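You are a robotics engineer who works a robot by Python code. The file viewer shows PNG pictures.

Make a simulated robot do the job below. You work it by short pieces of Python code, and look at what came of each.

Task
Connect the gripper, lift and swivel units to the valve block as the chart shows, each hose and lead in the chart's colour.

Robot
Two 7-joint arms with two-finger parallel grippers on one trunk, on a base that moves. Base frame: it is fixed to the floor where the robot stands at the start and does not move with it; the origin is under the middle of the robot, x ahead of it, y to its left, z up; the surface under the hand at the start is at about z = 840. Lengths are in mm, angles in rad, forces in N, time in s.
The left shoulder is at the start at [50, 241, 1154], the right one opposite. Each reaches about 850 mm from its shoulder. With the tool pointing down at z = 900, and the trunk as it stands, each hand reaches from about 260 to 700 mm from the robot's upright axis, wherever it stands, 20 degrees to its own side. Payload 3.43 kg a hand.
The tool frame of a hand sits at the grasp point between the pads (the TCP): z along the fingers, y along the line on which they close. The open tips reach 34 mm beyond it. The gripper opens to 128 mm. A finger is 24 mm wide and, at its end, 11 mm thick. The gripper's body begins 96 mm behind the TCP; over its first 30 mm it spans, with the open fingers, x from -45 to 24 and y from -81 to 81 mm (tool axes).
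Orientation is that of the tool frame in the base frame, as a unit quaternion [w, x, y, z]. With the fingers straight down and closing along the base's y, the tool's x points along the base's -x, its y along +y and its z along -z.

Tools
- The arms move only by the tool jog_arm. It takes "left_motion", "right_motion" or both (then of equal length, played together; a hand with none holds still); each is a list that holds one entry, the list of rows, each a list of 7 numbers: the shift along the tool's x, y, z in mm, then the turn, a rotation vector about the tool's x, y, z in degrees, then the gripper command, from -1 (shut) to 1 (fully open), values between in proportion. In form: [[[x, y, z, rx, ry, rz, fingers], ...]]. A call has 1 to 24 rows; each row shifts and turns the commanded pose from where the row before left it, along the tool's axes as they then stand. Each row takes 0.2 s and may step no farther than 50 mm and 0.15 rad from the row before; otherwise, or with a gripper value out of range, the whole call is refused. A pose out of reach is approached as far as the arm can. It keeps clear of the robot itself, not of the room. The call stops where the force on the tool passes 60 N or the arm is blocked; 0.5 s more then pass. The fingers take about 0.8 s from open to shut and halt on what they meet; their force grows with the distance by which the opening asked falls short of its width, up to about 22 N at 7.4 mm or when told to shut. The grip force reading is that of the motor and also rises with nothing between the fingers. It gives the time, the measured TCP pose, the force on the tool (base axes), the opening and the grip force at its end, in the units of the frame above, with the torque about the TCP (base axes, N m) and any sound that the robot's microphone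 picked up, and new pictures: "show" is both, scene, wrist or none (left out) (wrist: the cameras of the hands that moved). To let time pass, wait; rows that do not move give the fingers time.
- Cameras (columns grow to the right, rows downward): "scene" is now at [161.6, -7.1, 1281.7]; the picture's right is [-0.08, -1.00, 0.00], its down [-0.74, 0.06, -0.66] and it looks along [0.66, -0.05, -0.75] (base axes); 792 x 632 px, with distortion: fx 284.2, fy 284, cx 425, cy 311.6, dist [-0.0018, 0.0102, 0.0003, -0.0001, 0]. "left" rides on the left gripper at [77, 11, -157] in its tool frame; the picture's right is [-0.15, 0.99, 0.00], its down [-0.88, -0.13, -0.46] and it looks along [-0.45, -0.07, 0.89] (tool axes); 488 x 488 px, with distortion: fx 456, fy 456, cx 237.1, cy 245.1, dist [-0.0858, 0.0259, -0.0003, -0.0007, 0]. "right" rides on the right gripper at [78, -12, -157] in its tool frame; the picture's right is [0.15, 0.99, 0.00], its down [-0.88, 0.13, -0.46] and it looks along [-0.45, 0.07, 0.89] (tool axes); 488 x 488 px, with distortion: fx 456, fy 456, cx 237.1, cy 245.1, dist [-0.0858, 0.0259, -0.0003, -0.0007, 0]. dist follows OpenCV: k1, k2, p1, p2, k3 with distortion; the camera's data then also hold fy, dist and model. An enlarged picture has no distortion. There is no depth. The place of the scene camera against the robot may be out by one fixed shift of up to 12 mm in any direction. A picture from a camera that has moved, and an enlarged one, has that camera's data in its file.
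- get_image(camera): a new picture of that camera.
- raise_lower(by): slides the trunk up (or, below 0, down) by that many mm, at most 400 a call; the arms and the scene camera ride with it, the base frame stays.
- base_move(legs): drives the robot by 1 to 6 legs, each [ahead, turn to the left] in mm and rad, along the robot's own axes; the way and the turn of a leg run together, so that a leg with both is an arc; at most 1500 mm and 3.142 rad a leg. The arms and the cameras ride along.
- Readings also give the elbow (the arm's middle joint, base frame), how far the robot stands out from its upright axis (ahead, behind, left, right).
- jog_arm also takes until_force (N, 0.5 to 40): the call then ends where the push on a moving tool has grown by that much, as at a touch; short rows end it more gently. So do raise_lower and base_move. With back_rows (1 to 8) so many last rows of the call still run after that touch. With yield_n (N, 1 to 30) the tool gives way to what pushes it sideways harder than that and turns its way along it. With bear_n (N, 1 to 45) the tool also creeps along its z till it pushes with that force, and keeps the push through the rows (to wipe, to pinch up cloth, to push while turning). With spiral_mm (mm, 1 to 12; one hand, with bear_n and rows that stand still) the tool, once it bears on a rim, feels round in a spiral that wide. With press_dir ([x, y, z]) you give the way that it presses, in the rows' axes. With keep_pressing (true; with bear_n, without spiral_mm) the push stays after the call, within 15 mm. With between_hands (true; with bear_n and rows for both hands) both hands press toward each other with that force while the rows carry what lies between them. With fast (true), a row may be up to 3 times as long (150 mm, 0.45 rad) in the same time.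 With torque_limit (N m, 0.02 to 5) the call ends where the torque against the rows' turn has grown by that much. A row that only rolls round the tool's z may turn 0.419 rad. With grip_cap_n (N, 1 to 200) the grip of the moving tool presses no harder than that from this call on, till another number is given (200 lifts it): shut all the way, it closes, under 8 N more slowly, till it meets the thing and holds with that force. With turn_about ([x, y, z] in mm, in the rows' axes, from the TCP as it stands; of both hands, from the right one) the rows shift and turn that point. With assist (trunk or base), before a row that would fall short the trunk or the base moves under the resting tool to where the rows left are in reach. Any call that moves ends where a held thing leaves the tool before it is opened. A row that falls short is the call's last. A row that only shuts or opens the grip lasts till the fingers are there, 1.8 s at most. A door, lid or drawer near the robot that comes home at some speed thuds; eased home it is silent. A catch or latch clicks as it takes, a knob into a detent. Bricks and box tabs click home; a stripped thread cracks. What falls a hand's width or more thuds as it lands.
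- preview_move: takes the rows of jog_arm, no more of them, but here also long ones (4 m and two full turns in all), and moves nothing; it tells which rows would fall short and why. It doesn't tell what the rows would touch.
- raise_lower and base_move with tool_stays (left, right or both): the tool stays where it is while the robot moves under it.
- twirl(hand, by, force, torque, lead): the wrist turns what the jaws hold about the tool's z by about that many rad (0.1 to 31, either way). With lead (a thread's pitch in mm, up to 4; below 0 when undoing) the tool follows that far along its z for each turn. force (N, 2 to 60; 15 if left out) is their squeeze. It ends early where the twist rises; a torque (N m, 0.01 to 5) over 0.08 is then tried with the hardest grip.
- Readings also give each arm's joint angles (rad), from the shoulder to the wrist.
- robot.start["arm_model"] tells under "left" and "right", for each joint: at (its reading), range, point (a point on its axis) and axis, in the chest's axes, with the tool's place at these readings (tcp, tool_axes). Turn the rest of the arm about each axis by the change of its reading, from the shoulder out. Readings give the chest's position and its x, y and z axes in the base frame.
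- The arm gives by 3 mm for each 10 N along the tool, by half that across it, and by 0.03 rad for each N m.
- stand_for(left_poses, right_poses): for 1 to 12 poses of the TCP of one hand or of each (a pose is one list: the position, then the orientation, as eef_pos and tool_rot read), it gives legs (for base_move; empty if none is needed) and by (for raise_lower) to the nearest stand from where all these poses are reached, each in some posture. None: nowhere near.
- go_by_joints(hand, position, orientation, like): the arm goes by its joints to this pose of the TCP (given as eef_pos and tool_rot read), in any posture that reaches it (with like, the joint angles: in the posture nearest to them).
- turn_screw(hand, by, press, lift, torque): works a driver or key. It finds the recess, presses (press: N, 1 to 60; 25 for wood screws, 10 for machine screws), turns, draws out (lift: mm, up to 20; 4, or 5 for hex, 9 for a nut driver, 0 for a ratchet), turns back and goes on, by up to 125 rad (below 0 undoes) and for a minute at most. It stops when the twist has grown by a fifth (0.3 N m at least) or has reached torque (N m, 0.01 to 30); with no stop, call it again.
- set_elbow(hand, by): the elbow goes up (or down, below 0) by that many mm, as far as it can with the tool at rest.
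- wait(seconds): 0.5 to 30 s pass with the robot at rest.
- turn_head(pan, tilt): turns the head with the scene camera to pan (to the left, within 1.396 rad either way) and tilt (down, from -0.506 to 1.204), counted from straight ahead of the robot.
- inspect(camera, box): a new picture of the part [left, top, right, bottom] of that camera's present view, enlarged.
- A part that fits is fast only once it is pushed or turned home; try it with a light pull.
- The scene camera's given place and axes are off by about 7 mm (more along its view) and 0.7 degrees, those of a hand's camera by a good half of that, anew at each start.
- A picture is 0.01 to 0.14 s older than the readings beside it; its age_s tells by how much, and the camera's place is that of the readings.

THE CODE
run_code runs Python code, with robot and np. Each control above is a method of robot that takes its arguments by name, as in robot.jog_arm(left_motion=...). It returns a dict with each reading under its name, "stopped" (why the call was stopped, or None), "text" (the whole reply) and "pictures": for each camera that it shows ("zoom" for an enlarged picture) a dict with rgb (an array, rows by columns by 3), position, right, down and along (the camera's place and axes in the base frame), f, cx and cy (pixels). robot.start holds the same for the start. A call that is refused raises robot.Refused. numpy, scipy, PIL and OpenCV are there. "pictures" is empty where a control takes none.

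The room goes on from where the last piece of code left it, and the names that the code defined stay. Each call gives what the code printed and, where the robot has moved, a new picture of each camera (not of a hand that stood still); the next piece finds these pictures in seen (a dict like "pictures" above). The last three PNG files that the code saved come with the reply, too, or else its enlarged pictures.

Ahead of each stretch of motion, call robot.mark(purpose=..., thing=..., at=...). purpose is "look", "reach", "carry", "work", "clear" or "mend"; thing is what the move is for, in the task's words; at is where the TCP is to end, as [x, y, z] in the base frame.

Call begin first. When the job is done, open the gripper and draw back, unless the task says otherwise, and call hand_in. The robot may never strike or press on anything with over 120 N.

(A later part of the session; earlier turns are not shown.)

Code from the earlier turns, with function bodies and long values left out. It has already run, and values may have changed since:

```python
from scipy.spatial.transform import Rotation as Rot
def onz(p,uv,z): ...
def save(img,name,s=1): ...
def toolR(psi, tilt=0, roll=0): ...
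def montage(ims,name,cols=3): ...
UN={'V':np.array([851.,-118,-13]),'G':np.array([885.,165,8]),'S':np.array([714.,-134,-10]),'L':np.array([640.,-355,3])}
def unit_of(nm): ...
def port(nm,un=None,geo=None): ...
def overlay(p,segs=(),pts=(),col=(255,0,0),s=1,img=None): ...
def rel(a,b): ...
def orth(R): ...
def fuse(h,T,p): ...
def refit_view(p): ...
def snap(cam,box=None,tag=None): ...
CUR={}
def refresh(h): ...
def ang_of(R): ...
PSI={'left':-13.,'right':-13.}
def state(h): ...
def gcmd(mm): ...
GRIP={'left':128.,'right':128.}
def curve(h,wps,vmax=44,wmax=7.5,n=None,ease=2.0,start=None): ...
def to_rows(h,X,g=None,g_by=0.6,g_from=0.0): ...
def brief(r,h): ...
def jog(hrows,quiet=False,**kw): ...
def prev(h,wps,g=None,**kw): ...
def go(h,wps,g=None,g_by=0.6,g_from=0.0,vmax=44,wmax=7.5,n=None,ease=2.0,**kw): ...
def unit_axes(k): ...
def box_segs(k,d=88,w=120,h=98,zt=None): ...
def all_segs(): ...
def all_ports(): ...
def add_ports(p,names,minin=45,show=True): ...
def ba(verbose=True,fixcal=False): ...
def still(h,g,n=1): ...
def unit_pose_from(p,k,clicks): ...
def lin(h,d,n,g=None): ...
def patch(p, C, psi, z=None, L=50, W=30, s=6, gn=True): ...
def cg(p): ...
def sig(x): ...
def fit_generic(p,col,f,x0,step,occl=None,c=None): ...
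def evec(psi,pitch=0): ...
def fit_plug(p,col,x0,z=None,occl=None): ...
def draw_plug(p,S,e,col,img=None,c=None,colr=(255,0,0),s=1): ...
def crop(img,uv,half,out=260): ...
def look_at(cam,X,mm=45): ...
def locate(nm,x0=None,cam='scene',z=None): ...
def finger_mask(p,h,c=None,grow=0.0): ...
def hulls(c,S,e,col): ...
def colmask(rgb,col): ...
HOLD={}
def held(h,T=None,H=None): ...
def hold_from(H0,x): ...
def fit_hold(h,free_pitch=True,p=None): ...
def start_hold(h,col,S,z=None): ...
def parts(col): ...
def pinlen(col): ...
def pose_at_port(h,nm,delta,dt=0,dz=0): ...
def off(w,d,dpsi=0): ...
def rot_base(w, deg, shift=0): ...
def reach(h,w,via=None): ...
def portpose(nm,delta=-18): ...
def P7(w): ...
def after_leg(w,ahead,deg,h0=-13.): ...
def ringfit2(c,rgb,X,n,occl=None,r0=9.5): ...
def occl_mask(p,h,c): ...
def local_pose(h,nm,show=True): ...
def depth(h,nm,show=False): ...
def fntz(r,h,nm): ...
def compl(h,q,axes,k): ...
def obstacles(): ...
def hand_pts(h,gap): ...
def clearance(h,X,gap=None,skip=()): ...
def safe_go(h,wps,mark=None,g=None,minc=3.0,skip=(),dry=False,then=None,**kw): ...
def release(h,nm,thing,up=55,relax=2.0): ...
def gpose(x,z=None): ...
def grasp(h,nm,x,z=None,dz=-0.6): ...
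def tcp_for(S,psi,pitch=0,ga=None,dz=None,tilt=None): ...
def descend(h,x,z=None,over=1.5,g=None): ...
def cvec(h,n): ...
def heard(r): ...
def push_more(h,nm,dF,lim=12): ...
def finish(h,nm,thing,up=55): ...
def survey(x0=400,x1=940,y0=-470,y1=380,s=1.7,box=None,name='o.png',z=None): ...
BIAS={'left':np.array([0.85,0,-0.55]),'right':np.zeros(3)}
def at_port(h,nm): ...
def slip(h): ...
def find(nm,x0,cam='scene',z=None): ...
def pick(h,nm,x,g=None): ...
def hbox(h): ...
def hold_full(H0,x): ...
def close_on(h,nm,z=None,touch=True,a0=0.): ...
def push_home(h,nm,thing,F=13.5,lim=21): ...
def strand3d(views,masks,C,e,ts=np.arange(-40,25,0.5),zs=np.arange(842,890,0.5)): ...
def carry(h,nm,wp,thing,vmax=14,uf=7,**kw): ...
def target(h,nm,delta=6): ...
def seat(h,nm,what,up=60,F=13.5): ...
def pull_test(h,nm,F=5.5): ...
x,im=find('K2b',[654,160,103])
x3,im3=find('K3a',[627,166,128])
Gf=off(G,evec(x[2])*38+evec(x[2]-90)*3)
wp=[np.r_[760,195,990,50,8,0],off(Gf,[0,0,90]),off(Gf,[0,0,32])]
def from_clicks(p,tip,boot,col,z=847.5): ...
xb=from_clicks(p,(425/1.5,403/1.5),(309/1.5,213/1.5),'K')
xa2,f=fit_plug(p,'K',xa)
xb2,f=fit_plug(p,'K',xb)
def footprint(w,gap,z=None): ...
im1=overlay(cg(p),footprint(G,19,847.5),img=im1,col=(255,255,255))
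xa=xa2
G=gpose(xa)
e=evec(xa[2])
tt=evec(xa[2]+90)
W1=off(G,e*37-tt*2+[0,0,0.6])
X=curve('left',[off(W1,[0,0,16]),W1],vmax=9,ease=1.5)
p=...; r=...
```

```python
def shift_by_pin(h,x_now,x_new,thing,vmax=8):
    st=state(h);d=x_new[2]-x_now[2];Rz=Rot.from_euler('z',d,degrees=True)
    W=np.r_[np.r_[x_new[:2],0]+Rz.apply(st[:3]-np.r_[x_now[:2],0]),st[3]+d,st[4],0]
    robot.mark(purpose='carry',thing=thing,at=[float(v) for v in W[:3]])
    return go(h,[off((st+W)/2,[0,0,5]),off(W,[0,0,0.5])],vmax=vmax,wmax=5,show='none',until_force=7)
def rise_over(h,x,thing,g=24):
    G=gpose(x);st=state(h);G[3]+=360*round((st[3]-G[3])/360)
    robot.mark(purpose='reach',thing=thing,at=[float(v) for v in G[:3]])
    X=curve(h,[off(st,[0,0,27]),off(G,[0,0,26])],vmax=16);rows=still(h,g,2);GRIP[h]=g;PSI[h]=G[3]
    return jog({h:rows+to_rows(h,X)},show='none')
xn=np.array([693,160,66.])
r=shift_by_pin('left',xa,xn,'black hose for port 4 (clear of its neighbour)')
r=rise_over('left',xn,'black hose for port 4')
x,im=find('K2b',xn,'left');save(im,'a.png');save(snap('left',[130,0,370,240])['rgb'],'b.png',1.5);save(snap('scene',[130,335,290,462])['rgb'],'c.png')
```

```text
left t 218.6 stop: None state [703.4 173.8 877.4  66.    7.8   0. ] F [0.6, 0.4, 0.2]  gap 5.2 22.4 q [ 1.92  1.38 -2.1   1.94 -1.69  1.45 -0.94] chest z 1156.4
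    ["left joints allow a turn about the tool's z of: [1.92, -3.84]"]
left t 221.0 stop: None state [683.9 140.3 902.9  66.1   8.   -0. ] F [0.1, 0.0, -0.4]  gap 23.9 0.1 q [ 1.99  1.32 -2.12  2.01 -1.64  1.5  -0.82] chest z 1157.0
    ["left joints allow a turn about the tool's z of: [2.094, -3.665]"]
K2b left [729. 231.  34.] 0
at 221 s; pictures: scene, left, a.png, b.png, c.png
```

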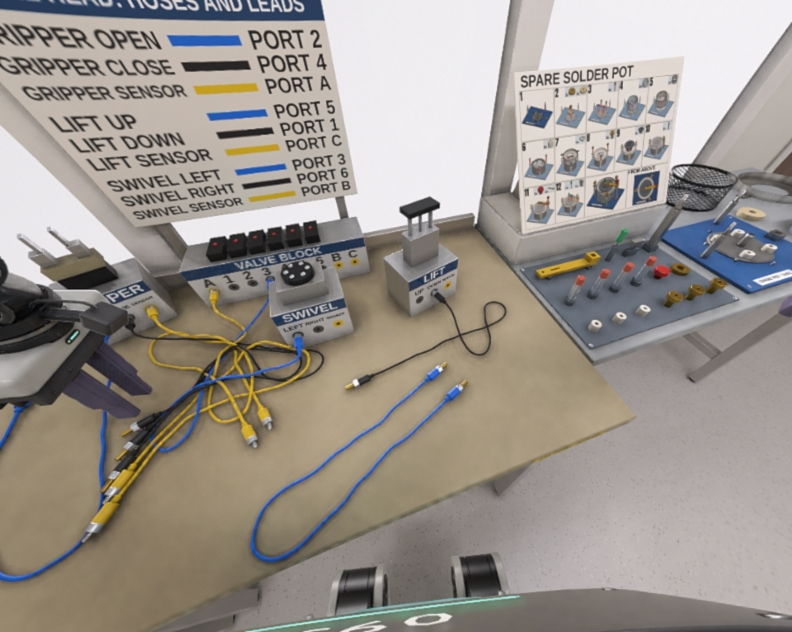

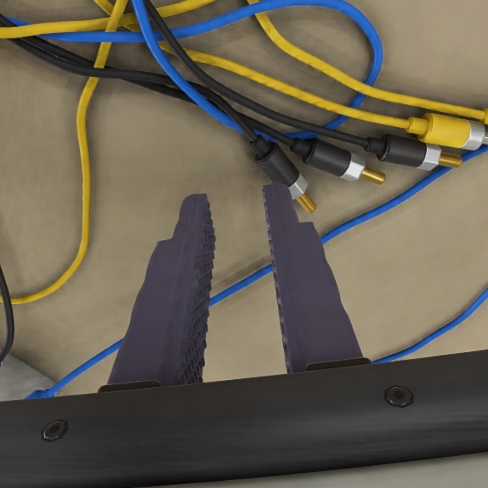

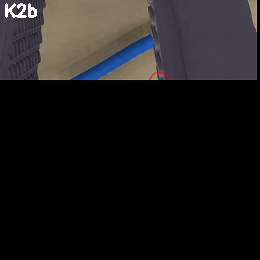

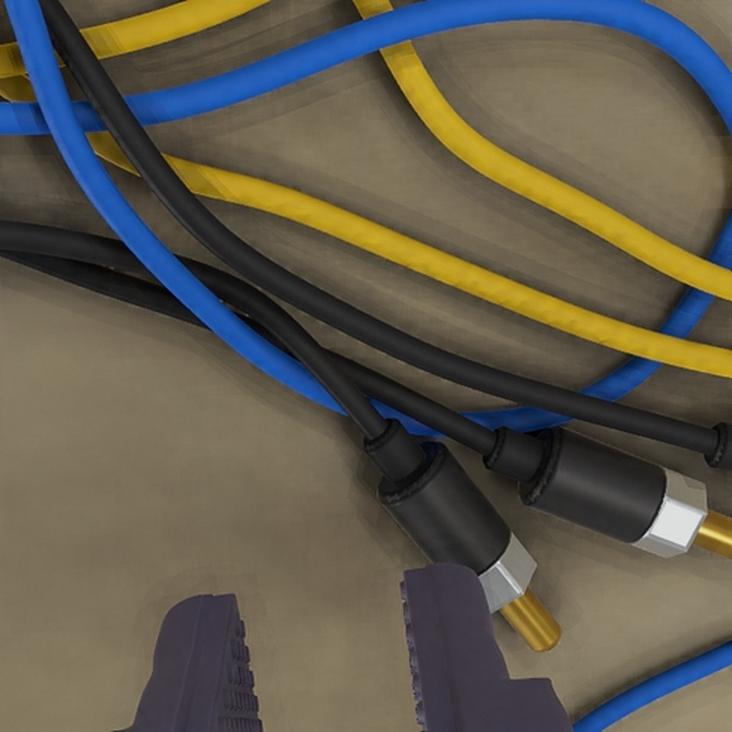

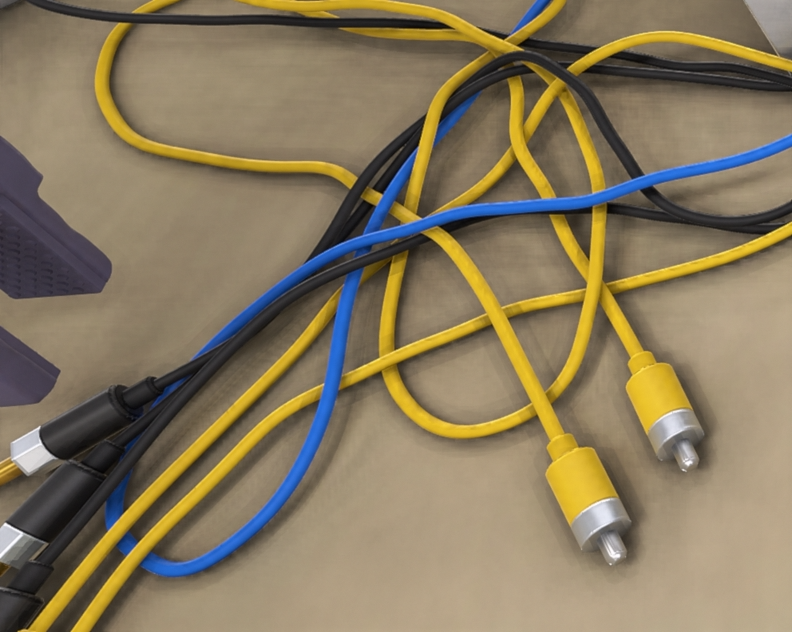

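```python
p=snap('left',[200,70,420,290])
c=cg(p);f0=snap('left');xa=from_clicks(f0,(309,209),(255,142),'K');xb=from_clicks(f0,(382,178),(293,146),'K')
xa2,f=fit_plug(p,'K',xa);xb2,f=fit_plug(p,'K',xb);print(xa,xa2,xb,xb2)
xa=xa2;e=evec(xa[2]);tt=evec(xa[2]+90);G=gpose(xa)
WA=off(G,e*39-tt*2);WB=off(G,e*23-tt*1.0)
boot=np.r_[xa[:2],0]-e*35.6;xc=np.r_[(boot-tt*7+evec(xa[2]-16)*35.6)[:2],xa[2]-16];WC=gpose(xc)
im1=draw_plug(p,np.r_[xa[:2],847.5],evec(xa[2]),'K');im1=draw_plug(p,np.r_[xb2[:2],847.5],evec(xb2[2]),'K',img=im1)
for W,cl in((WA,(0,255,0)),(WB,(255,255,0)),(WC,(255,255,255))): im1=overlay(c,footprint(W,19,847.5),img=im1,col=cl)
save(im1,'a.png',1.8)
```

```text
[661.696 160.928  95.993] [660.546 160.609  96.791] [629.78  166.312 127.651] [629.857 166.327 126.509]
at 221 s; pictures: a.png
```

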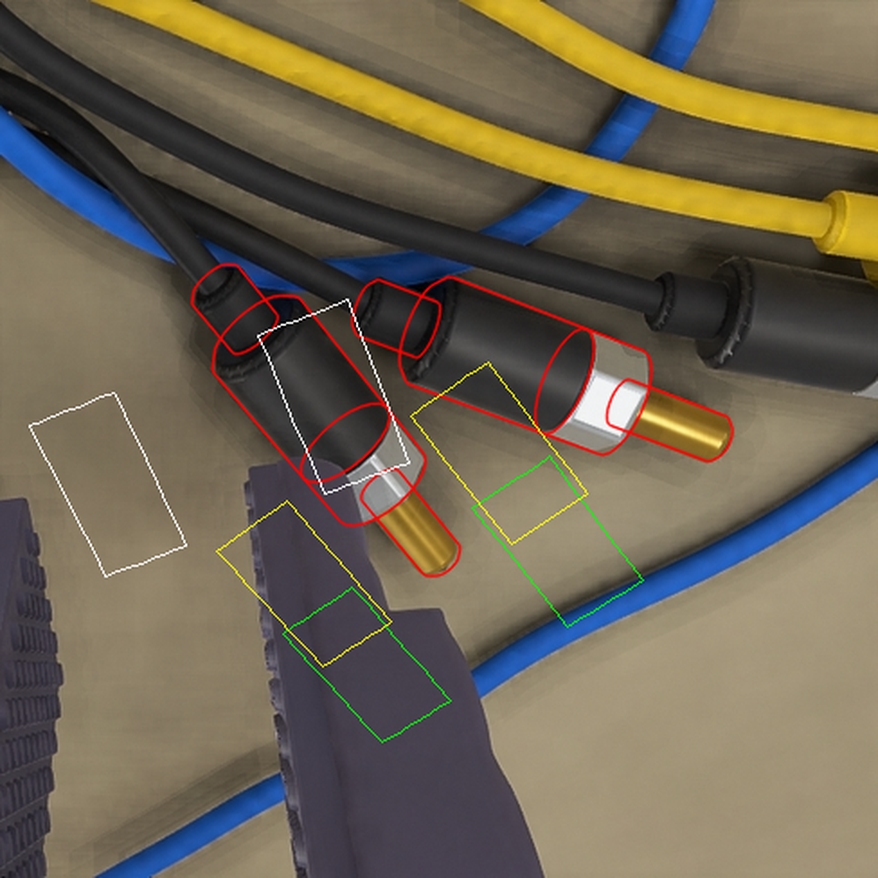

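```python
WA=off(G,e*35.5-tt*1.6+[0,0,0.8]);WB=off(WB,[0,0,0.6]);WC=off(WC,[0,0,0.0])
robot.mark(purpose='mend',thing='black hose for port 4',at=[float(v) for v in WC[:3]])
r=go('left',[off(WA,[0,0,27]),off(WA,[0,0,16]),WA],g=19.5,vmax=16,wmax=6,show='none');print(state('left')-WA)
p=snap('left',[160,100,330,270]);save(p['rgb'],'a.png')
if abs(r['left_force'][2])<3:
    X=np.r_[np.linspace(WA,WB,4)[1:],np.linspace(WB,WC,8)[1:],[off(WC,[0,0,-1.8])]]
    r=jog({'left':to_rows('left',X)+still('left',19.5,2)},show='none',until_force=8);print(state('left')-WC)
    x,im=find('K2b',xc,'left');P,R=CUR['left'];print(R.T@(np.r_[x[:2],847.5]-P))
    p=snap('left',[160,120,330,290]);save(p['rgb'],'b.png')
```

```text
left t 223.0 stop: None state [659.3 175.5 876.1  96.8   8.2  -0.3] F [0.1, -0.1, 0.2]  gap 20.1 0.1 q [ 1.92  1.42 -2.11  2.05 -1.67  1.51 -0.34] chest z 1157.0
    ["left joints allow a turn about the tool's z of: [2.618, -3.316]"]
[-1.206  0.769 -0.561  0.011  0.231 -0.285]
left t 225.8 stop: None state [674.6 139.4 875.1  80.8   8.1   0.1] F [-0.5, -0.1, -0.2] [-0.37, -0.27, 0.26] gap 20.1 0.0 q [ 1.88  1.3  -2.08  2.   -1.66  1.46 -0.54] chest z 1157.0
    ["left joints allow a turn about the tool's z of: [2.443, -3.491]"]
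[ 0.639 -0.633 -0.856  0.056  0.112  0.128]
K2b left [674.4 159.6  80.6] -289
[-15.853   3.405  30.099]
at 226 s; pictures: scene, left, a.png, b.png
```

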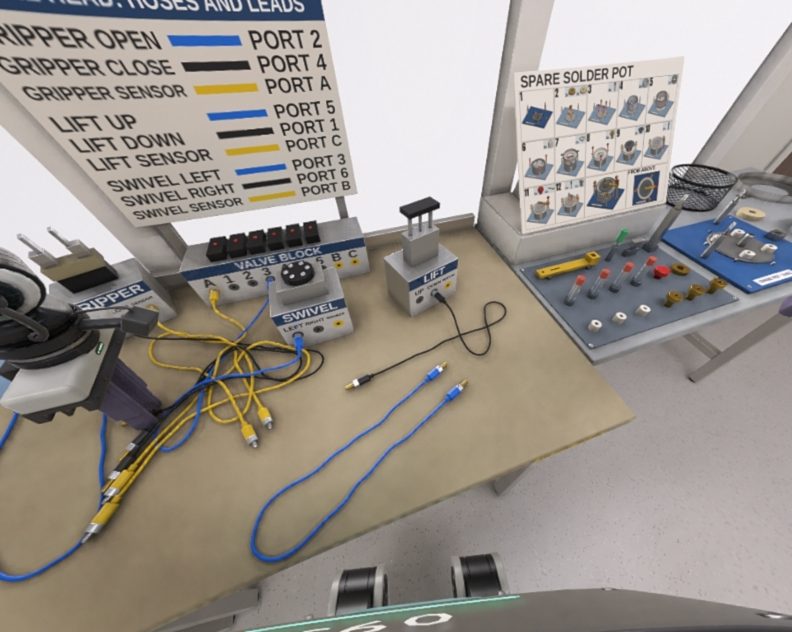

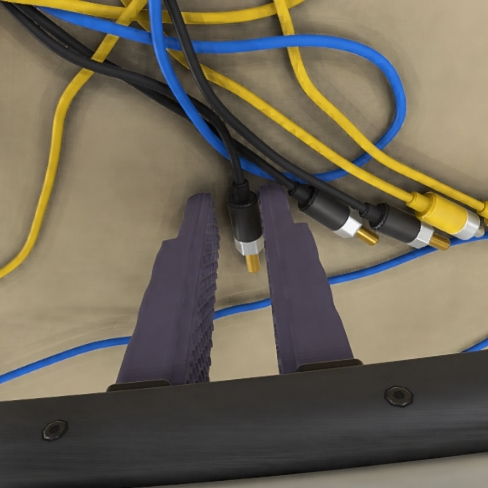

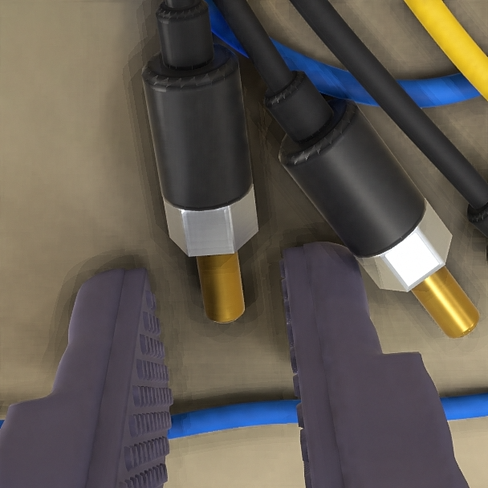

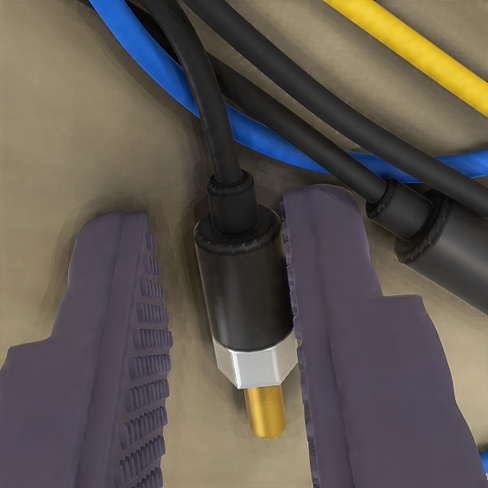

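```python
r=jog({'left':lin('left',evec(state('left')[3]+90)*1.5+[0,0,-1.5],1)+still('left',19.5,2)},show='none')
im0=close_on('left','K2b',touch=r['left_mean force'][2]>0.8,a0=-1.5);save(im0,'b.png')
T,n,st=target('left','4')
wp=[off(st,[12,3,30],-8),np.r_[770,120,925,40,T[4],0],np.r_[805,30,940,-10,T[4],0],np.r_[802,-60,942,-30,T[4],0],off(T,-n*4+[0,0,36],-6),off(T,-n*3+[0,0,12]),T]
r=carry('left','4',wp,'black hose to port 4',vmax=16)
```

```text
left t 226.7 stop: None state [673.8 139.8 875.6  80.9   8.1  -0.1] F [1.6, 0.9, 3.0] [1.26, 0.82, 2.64] gap 19.8 0.0 q [ 1.88  1.3  -2.08  2.01 -1.66  1.46 -0.54] chest z 1157.1
    ["left joints allow a turn about the tool's z of: [2.443, -3.491]"]
left t 227.6 stop: None state [672.5 140.  875.8  80.9   8.   -0.1] F [-1.3, -0.6, 1.7] [0.66, 0.1, 2.84] gap 12.6 21.8 q [ 1.88  1.31 -2.08  2.02 -1.66  1.46 -0.53] chest z 1157.0
    ["left joints allow a turn about the tool's z of: [2.443, -3.491]"]
hold S [-17.1  -0.2  31.1] x [-0.28 -0.19  0.  ]
26 rows; every row is in reach ; clearance {'V': (6.0, 26), 'plug3': (10.8, 26), 'S': (19.0, 22), 'plugA': (25.2, 15), 'Sdisc': (26.6, 26)}
left t 242.9 stop: None state [ 799.7 -116.4  929.8  -16.8    7.9   -0.2] F [-0.3, 0.1, -0.2]  gap 12.5 21.9 q [ 1.78  0.53 -1.92  1.2  -1.42  1.32 -2.3 ] chest z 1153.2
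    ["left joints allow a turn about the tool's z of: [0.698, -5.411]"]
left t 244.2 stop: None state [ 802.8 -118.9  908.5  -13.9    7.9    0.1] F [0.5, 1.2, -0.2]  gap 12.5 21.9 q [ 1.74  0.51 -1.92  1.17 -1.44  1.29 -2.25] chest z 1153.2
    ["left joints allow a turn about the tool's z of: [0.698, -5.411]"]
rings [('1', [-0.16, -0.77], 120), ('2', [-0.27, -0.83], 120), ('4', [-0.6, -0.94], 55), ('6', [-0.75, -1.0], 116), ('B', [-1.08, -1.11], 120)] corr ntz [0.45 0.36 0.16] cost 1.2 
 tip-port (n,t,z) [-6.05 -0.18  1.12] axis t,z deg [-0.02 -0.07]
 slip [(-0.22, 0.56, 0.58), (0.0, -0.11, 0.98)] err [-5.05 -0.18  0.32]
at 244 s; pictures: scene, left, b.png, a.png
```

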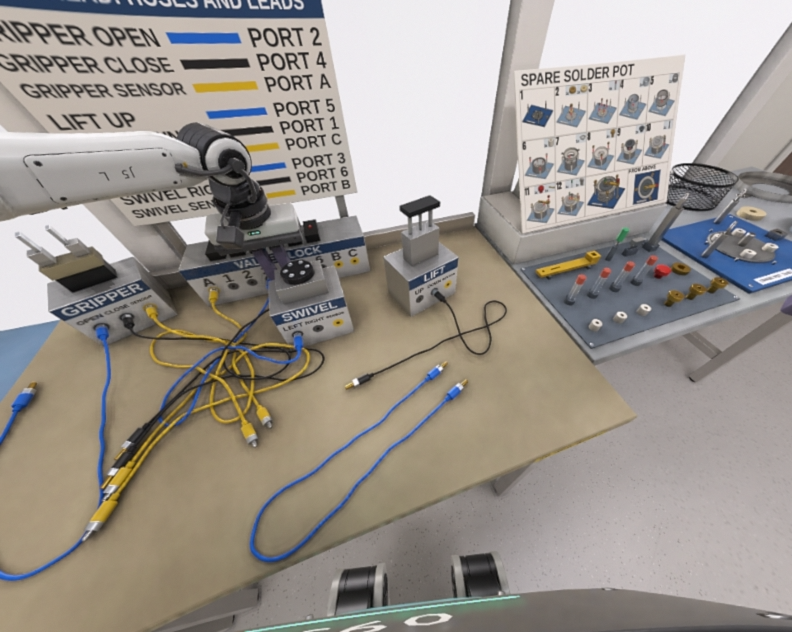

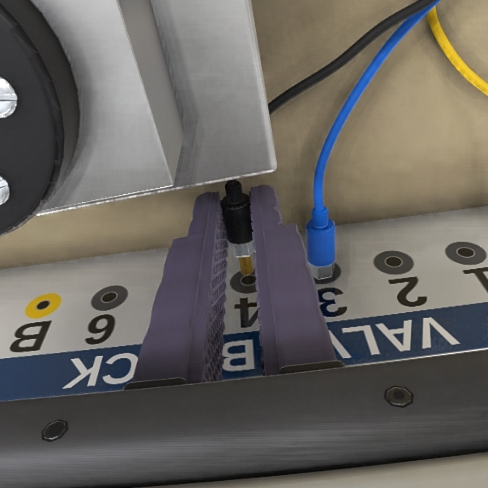

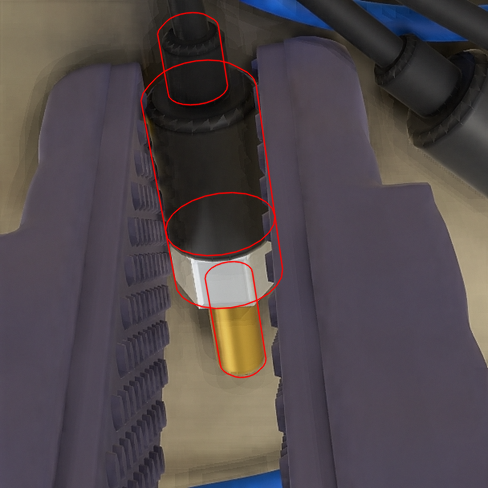

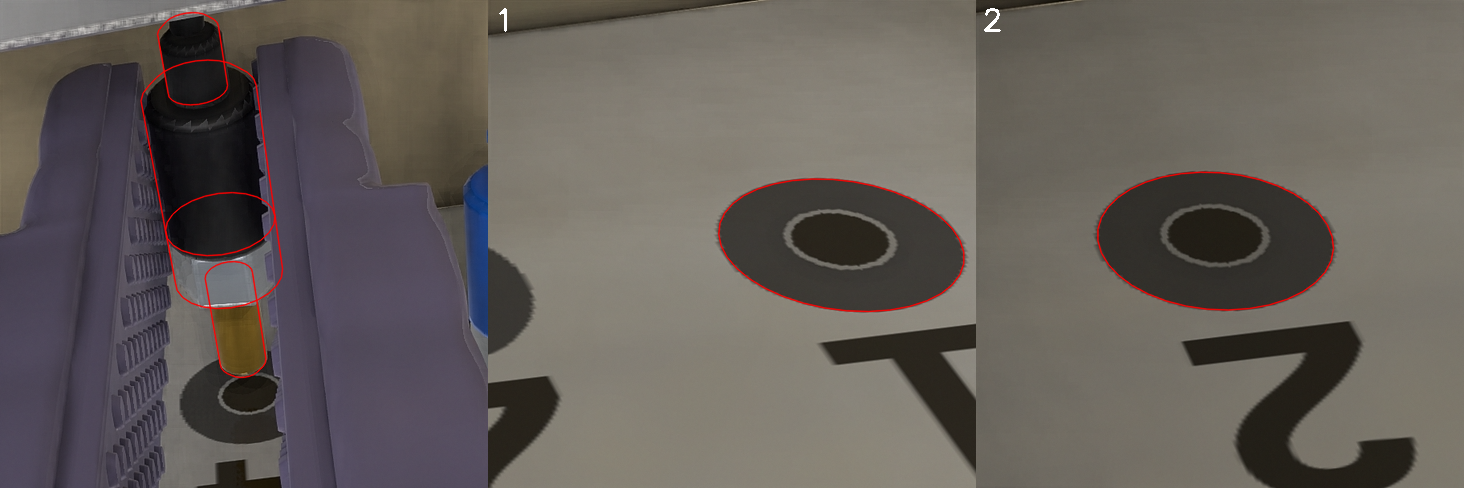

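```python
if seat('left','4','black hose',up=115):
    survey(450,900,-200,330,2.4);save(snap('scene',[170,320,302,425])['rgb'],'b.png')
```

```text
left t 246.3 stop: stopped in row 8 (left hand): the force on the tool changed by as much as was asked; the commanded pose now lies on the row's line, as far along as the tool got state [ 809.  -121.4  906.   -14.1    5.7    0.5] F [-4.3, 1.6, -0.2]  gap 12.5 22.4 q [ 1.71  0.46 -1.91  1.07 -1.4   1.33 -2.32] chest z 1153.1
    ["left joints allow a turn about the tool's z of: [0.698, -5.411]", "stopped in row 8 (left hand): the force on the tool changed by as much as was asked; the commanded pose now lies on the row's line, as far along as the tool got"]
 F ntz [-4.6  0.5 -0.2] tip [-0.72 -1.62 -3.44] slip [(-0.11, 0.56, 0.61), (0.0, -0.11, 0.99)]
NO SNAP
at 246 s; pictures: scene, left, a.png
```

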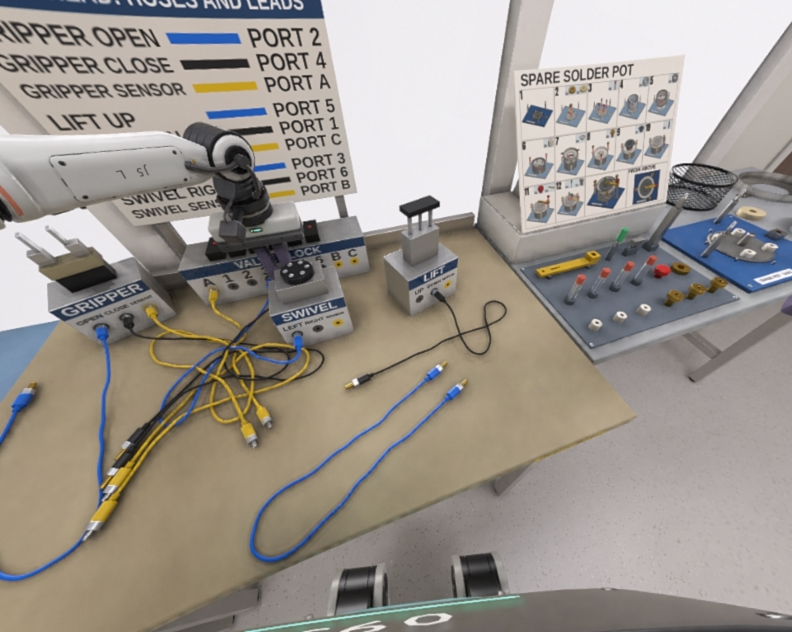

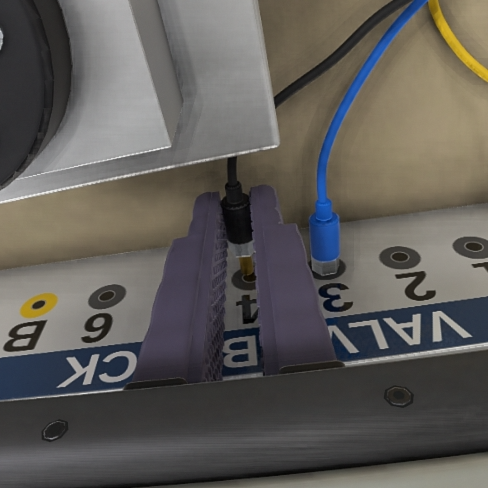

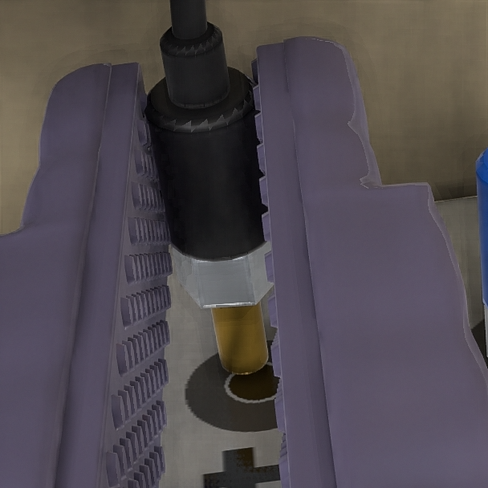

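```python
def realign(h,nm,delta=3.5,back=0.0):
    X,n=port(nm);t=np.array([-n[1],n[0],0]);H=HOLD[h];err,ob,ims,Tt=local_pose(h,nm,False);err=err+BIAS[h]
    P,R=CUR[h];tip=P+R@(H['S']+H['e']*pinlen(H['col']));st=state(h)
    tilt=np.degrees(np.arctan2(H['e'][2],-H['e'][0]));psi=UN[unit_of(nm)][2];psi+=360*round((st[3]-psi)/360);R2=toolR(psi,tilt)
    tip2=tip-n*(err[0]+delta)-t*err[1]-[0,0,err[2]];W=np.r_[tip2-R2@(H['S']+H['e']*pinlen(H['col'])),psi,tilt,0]
    Xs=np.array([off(st,-n*(back+delta))*0.6+0.4*off(W,-n*back),off(W,-n*(back+1.5)),W]) if err[0]>-2 else np.array([(st+W)/2,W])
    r=jog({h:to_rows(h,Xs)+still(h,0,1)},show='none');return at_port(h,nm)
robot.mark(purpose='mend',thing='black hose into port 4',at=[float(v) for v in T[:3]])
err=realign('left','4',delta=4)
```

```text
left t 247.1 stop: None state [ 807.3 -117.8  911.2  -13.7    8.3   -0.3] F [-0.9, -0.3, -0.1]  gap 12.5 22.4 q [ 1.74  0.52 -1.92  1.16 -1.44  1.29 -2.26] chest z 1153.2
    ["left joints allow a turn about the tool's z of: [0.698, -5.411]"]
rings [('1', [-0.06, 2.3], 120), ('2', [0.12, 2.15], 120), ('4', [0.5, 1.99], 40), ('5', [0.52, 1.84], 26), ('6', [0.79, 1.74], 120), ('B', [0.78, 1.61], 120)] corr ntz [-0.41 -0.33 -1.05] cost 1.6 
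 tip-port (n,t,z) [-2.87  1.06  2.66] axis t,z deg [0.2  0.18]
 slip [(-0.11, 0.56, 0.61), (0.0, -0.11, 0.98)] err [-1.87  1.06  1.86]
at 247 s; pictures: scene, left, a.png
```

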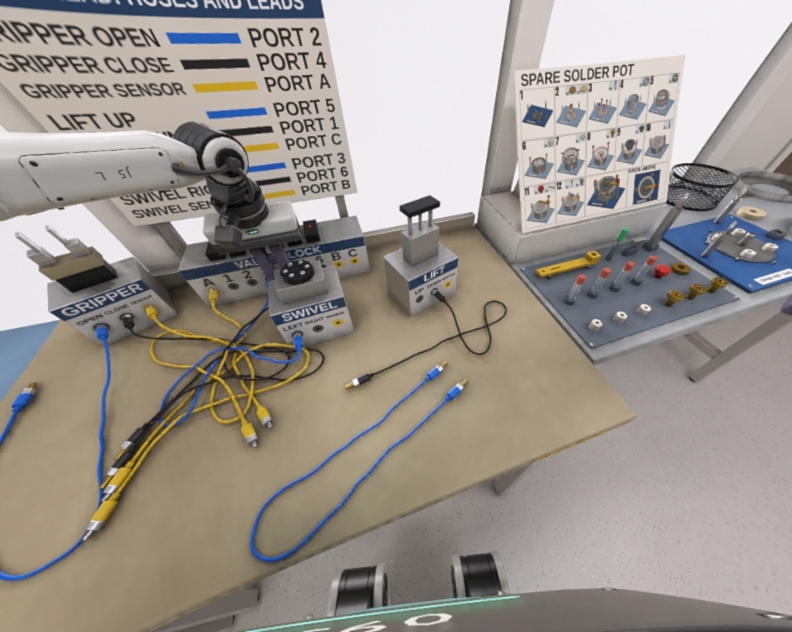

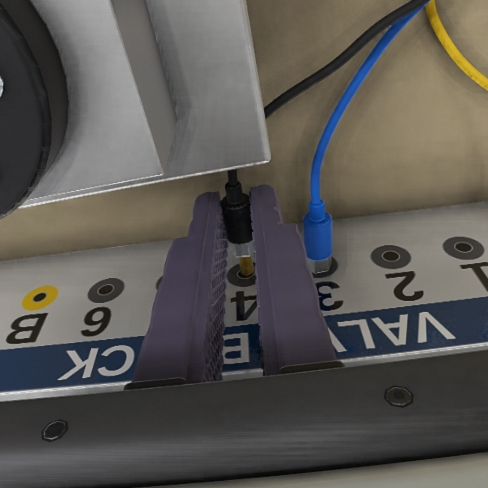

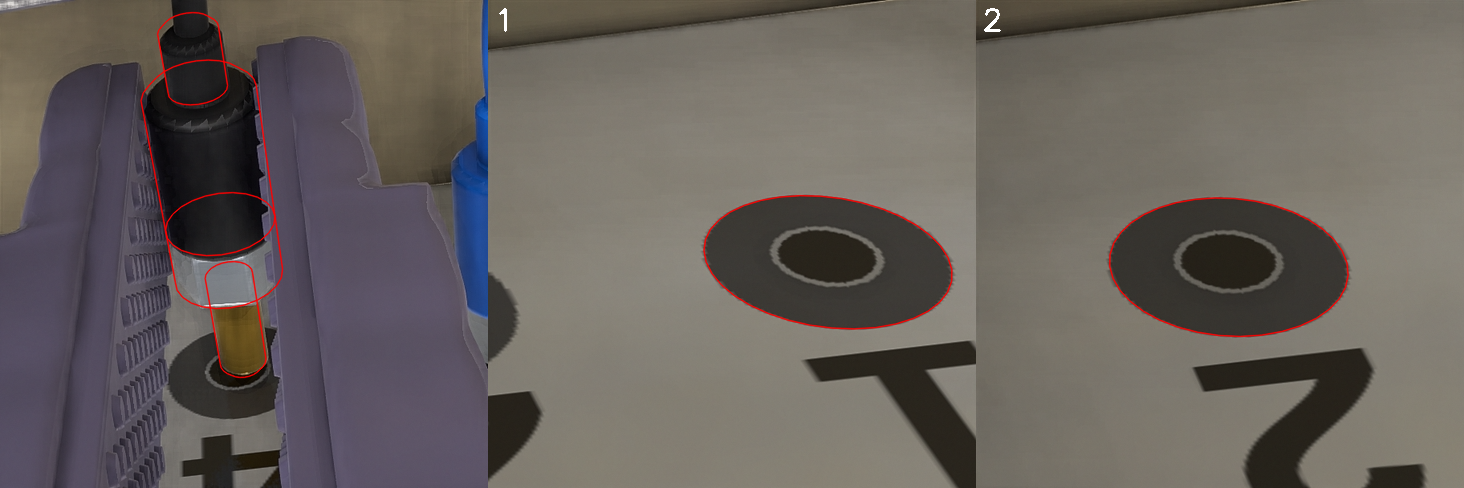

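```python
def centre(h,nm,adv=0.0):
    X,n=port(nm);t=np.array([-n[1],n[0],0]);err=HOLD[h]['err']
    r=jog({h:lin(h,-err[1]*t-[0,0,err[2]]+n*adv,1)+still(h,0,1)},show='none');return at_port(h,nm)
err=centre('left','4',0.3)
```

```text
left t 247.6 stop: None state [ 806.6 -119.3  908.5  -13.7    8.3   -0.3] F [0.9, 0.0, -1.1]  gap 12.5 21.9 q [ 1.73  0.51 -1.92  1.17 -1.44  1.29 -2.26] chest z 1153.2
    ["left joints allow a turn about the tool's z of: [0.698, -5.411]"]
rings [('1', [-0.46, 0.28], 120), ('2', [-0.45, 0.22], 120), ('4', [-0.41, 0.13], 44), ('5', [-0.6, 0.08], 21), ('6', [-0.4, -0.01], 120), ('B', [-0.5, -0.07], 120)] corr ntz [ 0.01  0.45 -0.11] cost 1.0 
 tip-port (n,t,z) [-2.66  0.24  1.  ] axis t,z deg [0.17 0.25]
 slip [(-0.22, 0.56, 0.59), (0.0, -0.11, 0.98)] err [-1.66  0.24  0.2 ]
at 248 s; pictures: scene, a.png
```

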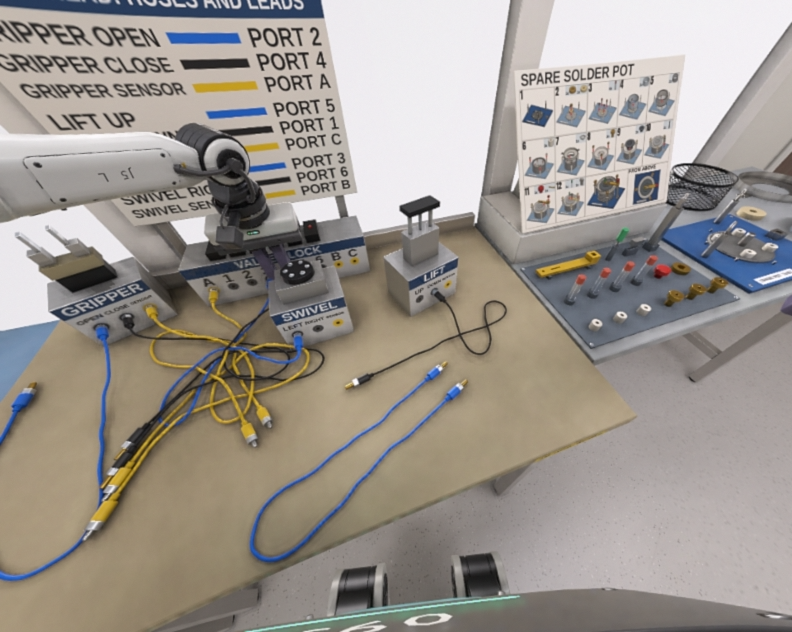

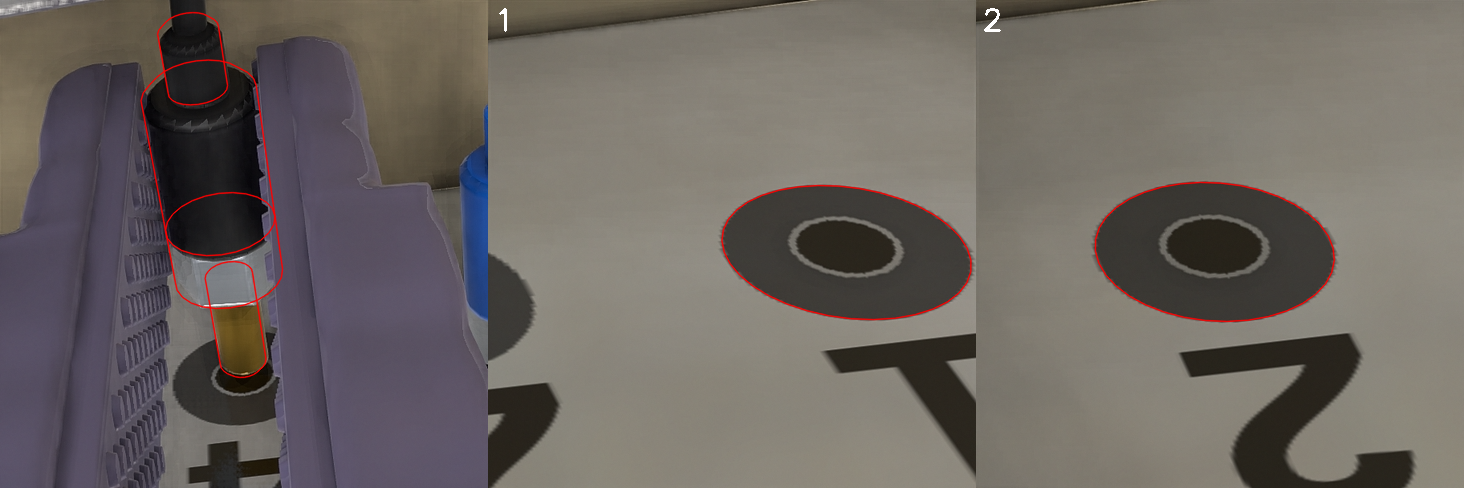

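```python
X,n=port('4');t=np.array([-n[1],n[0],0])
robot.mark(purpose='work',thing='black hose into port 4',at=[float(v) for v in state('left')[:3]+n*16])
r=jog({'left':lin('left',n*1.0+[0,0,0.3],1)+lin('left',n*6,3)+still('left',0,2)},show='none',until_force=4);print(fntz(r,'left','4'))
err=at_port('left','4')
```

```text
left t 249.1 stop: stopped in row 5 (left hand): the force on the tool changed by as much as was asked; the commanded pose now lies on the row's line, as far along as the tool got state [ 810.1 -120.3  909.8  -13.6    8.2   -0.3] F [-0.8, 1.3, 0.7]  gap 12.5 21.8 q [ 1.73  0.5  -1.91  1.14 -1.44  1.29 -2.27] chest z 1153.2
    ["left joints allow a turn about the tool's z of: [0.698, -5.411]", "stopped in row 5 (left hand): the force on the tool changed by as much as was asked; the commanded pose now lies on the row's line, as far along as the tool got"]
[-1.1  1.1  0.7]
rings [('1', [0.12, 0.95], 102), ('2', [0.03, 1.03], 120), ('4', [-0.13, 1.12], 41), ('5', [-0.26, 1.1], 30), ('6', [-0.13, 1.07], 120), ('B', [-0.22, 1.12], 120)] corr ntz [ 0.32  0.21 -1.24] cost 1.5 
 tip-port (n,t,z) [ 1.19 -0.22  1.1 ] axis t,z deg [0.18 0.14]
 slip [(-0.11, 0.56, 0.58), (0.0, -0.11, 0.98)] err [ 2.19 -0.22  0.3 ]
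at 249 s; pictures: scene, left, a.png
```

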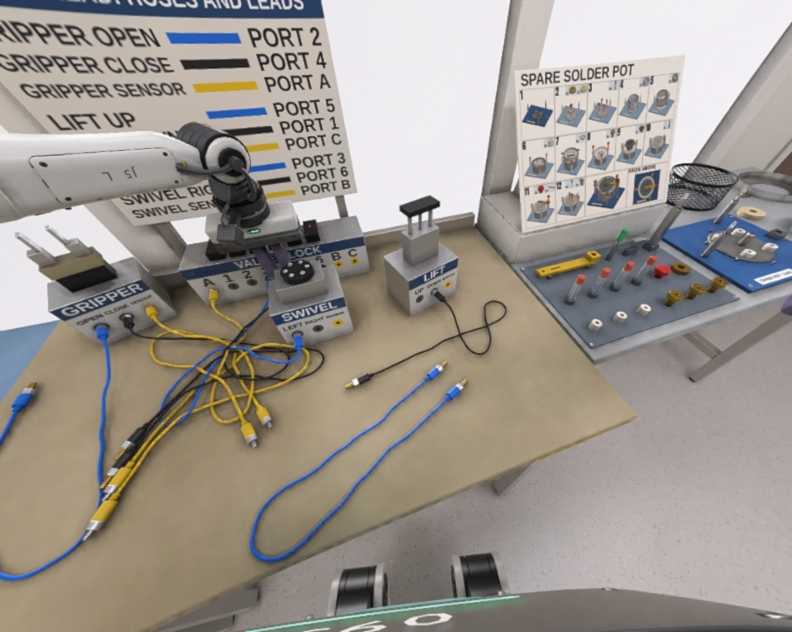

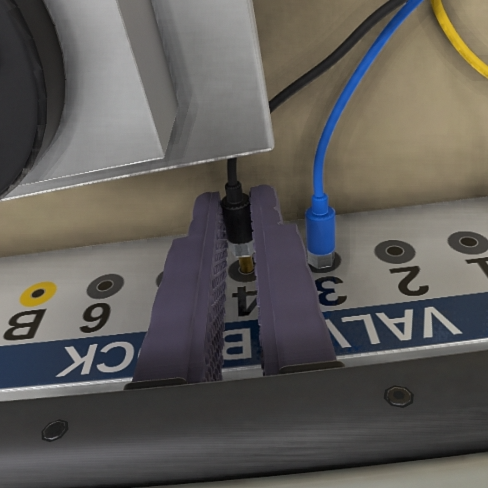

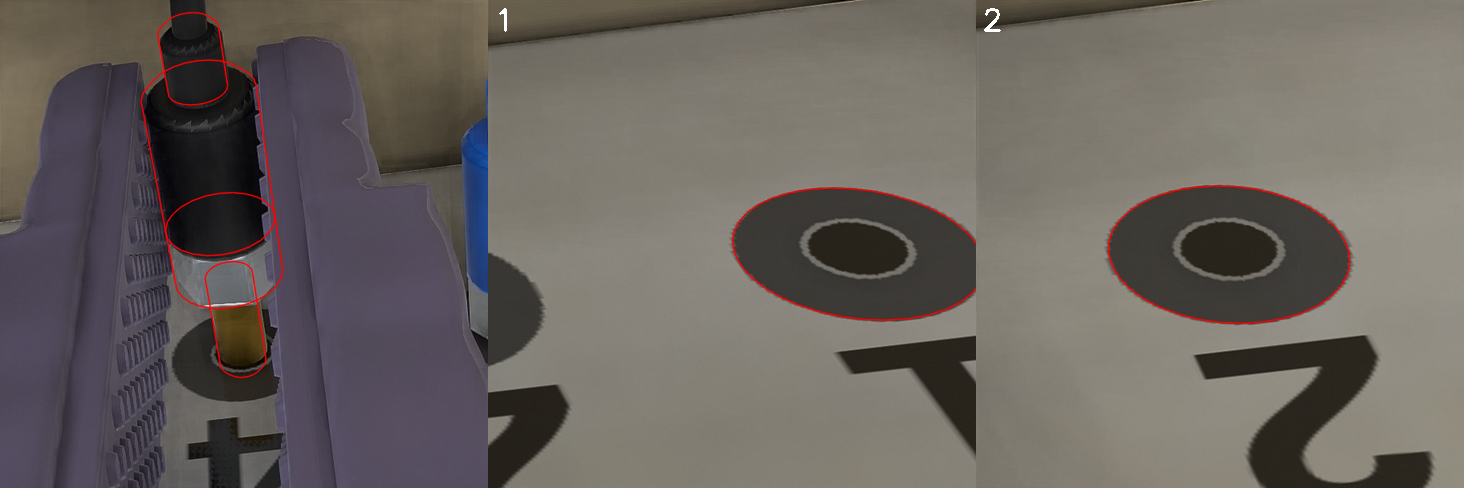

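```python
HOLD['left']['err']=np.array([err[0],0,0])
if seat('left','4','black hose',up=115):
    survey(450,900,-200,330,2.4);save(snap('scene',[170,320,302,425])['rgb'],'b.png')
```

```text
left t 251.3 stop: None state [ 822.9 -123.2  910.6  -13.7    7.4   -0.1] F [-14.4, 5.2, 2.4] [-15.18, 5.69, 3.28] gap 12.5 21.8 q [ 1.7   0.45 -1.9   1.01 -1.41  1.32 -2.35] chest z 1154.6
    ["left joints allow a turn about the tool's z of: [0.524, -5.411]", 'heard: snap']
 F ntz [-16.1   1.9   3.3] tip [13.77 -0.15  0.82] slip [(-0.22, 0.33, 0.6), (0.22, -0.22, 0.98)]
left t 253.7 stop: None state [ 821.7 -123.6  909.2  -13.5    8.9   -0.4] F [5.2, -1.1, 0.8] [5.92, -0.62, 0.53] gap 12.5 22.1 q [ 1.72  0.48 -1.91  1.08 -1.44  1.29 -2.3 ] chest z 1153.6
    ["left joints allow a turn about the tool's z of: [0.698, -5.411]"]
 pull F ntz [5.9 0.8 0.5] tip [13.84 -0.13  0.99] slip [(-0.22, 0.33, 0.59), (0.22, -0.22, 0.97)] HOLDS
left t 256.6 stop: None state [ 805.5 -120.2 1023.4  -13.6    8.2   -0. ] F [0.5, -0.1, 0.1]  gap 26.6 0.0 q [ 1.89  0.48 -1.83  1.09 -1.38  1.52 -2.31] chest z 1153.6
    ["left joints allow a turn about the tool's z of: [0.698, -5.411]"]
at 266 s; pictures: scene, left, a.png, o.png, b.png
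```

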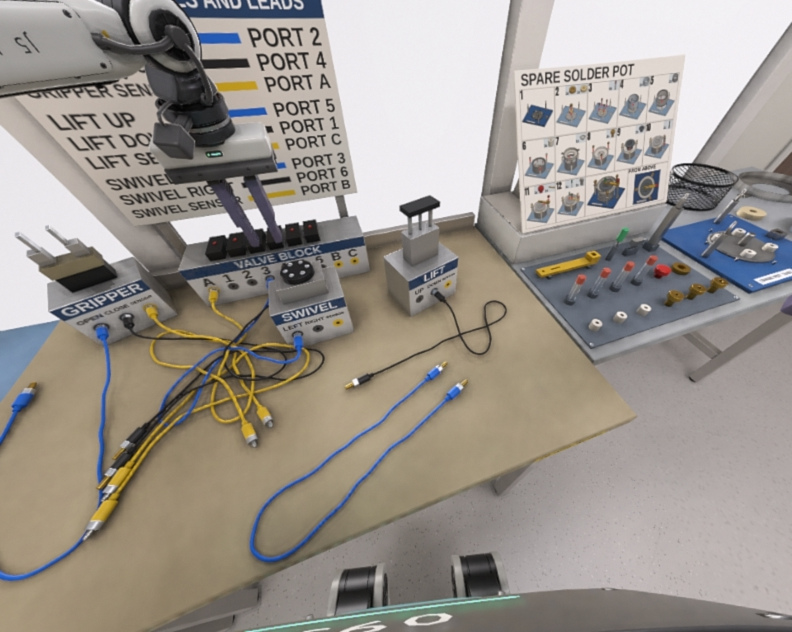

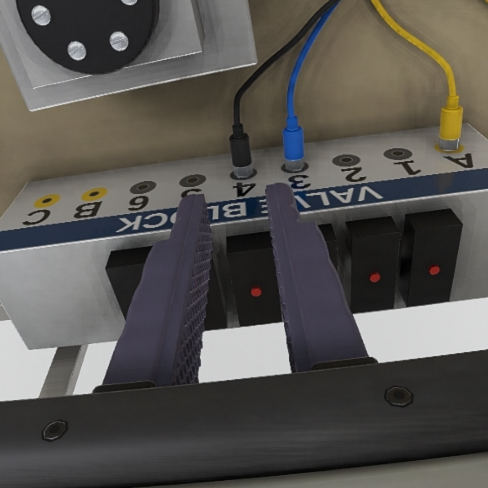

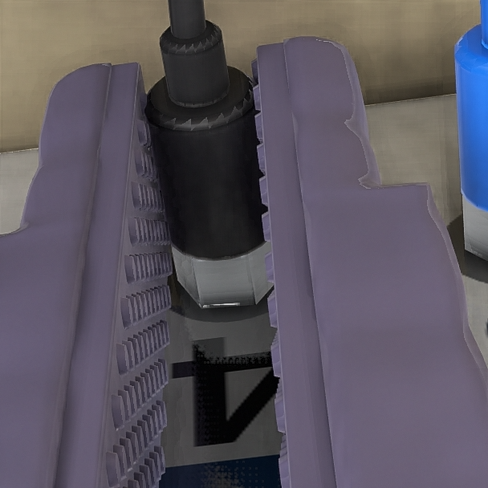

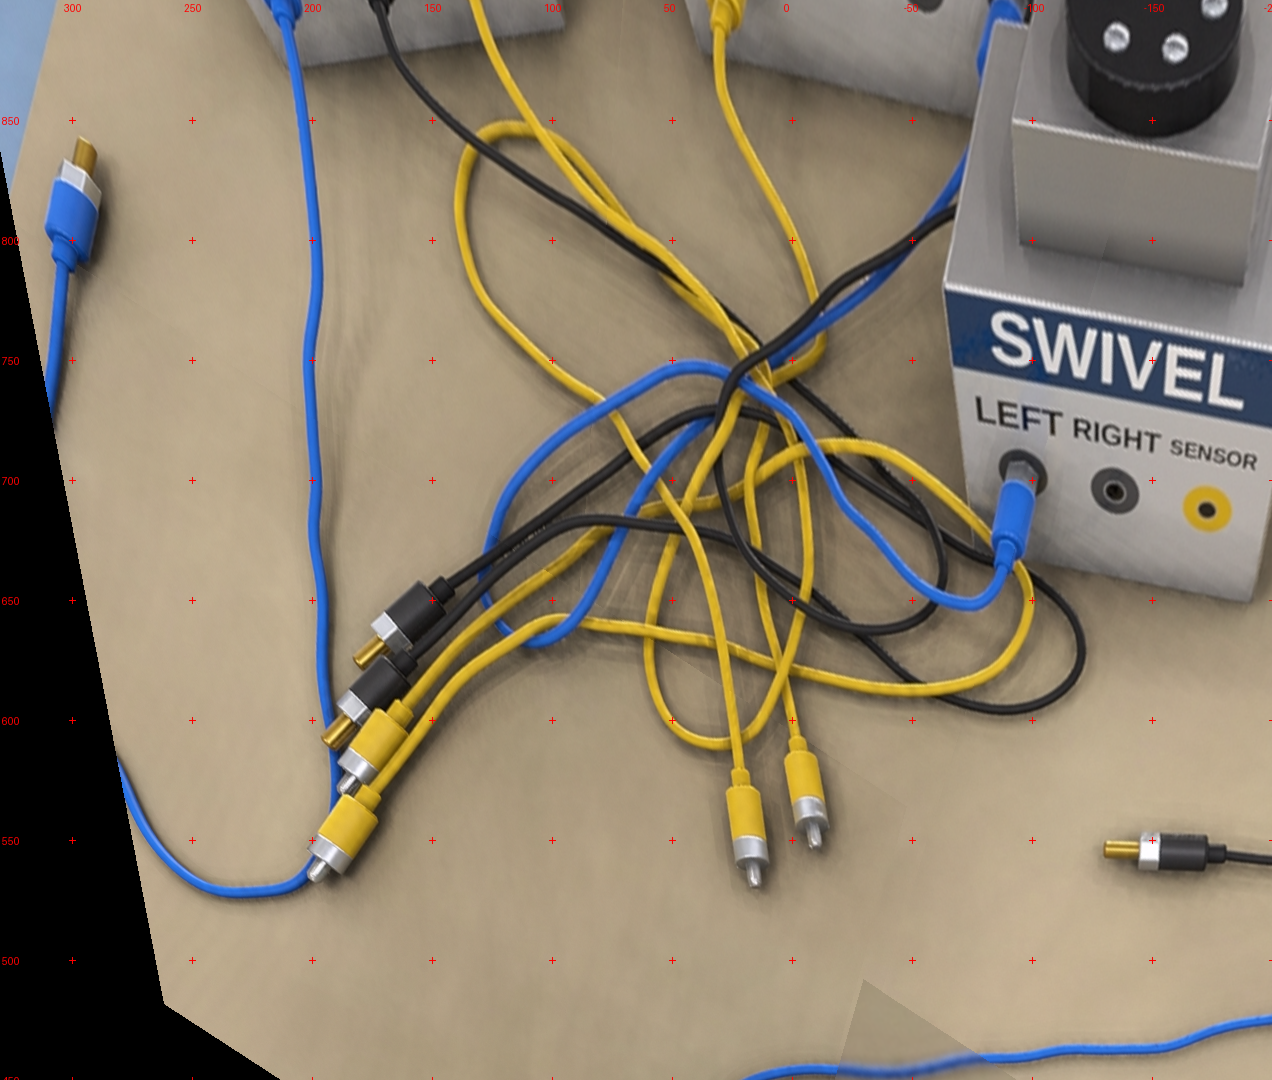

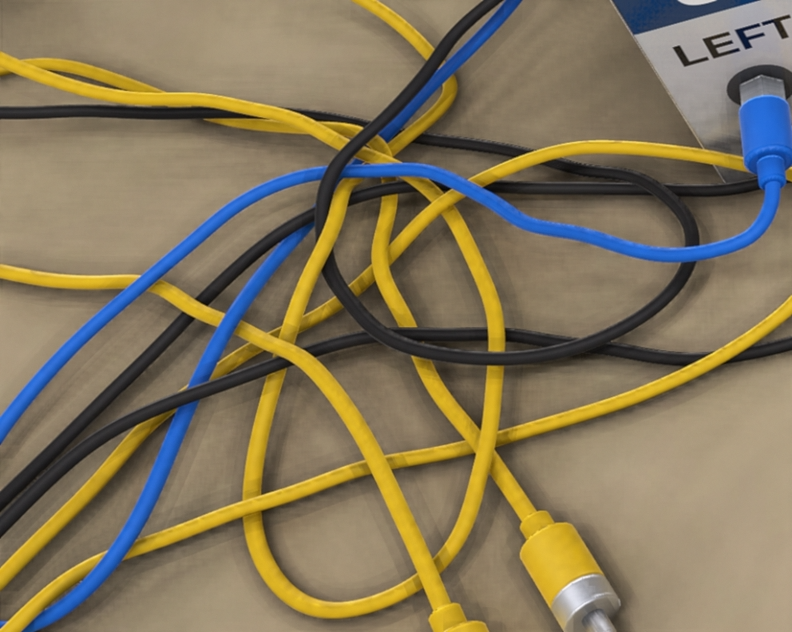

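```python
x=np.array([632,171,130.]);G=gpose(x);tt=evec(x[2]+90)
wp=[np.r_[740,30,1030,40,8,0],off(G,[8,-8,110]),off(G,[0,0,32])]
r=safe_go('left',wp,('reach','black hose for port 6',G),g=20,then=G,vmax=40)
p=snap('left',[130,70,400,340]);save(overlay(cg(p),footprint(G,20,847.5),img=draw_plug(p,np.r_[x[:2],847.5],evec(x[2]),'K'),col=(0,255,0)),'a.png',1.8)
```

```text
21 rows; every row is in reach ; clearance {}
left t 272.4 stop: None state [645.4 156.9 906.9 129.9   7.8   0.2] F [-1.0, -0.6, -1.0]  gap 20.4 0.0 q [ 2.05  1.39 -2.14  2.04 -1.51  1.58  0.23] chest z 1153.5
    ["left joints allow a turn about the tool's z of: [3.142, -2.618]"]
at 273 s; pictures: scene, left, a.png
```

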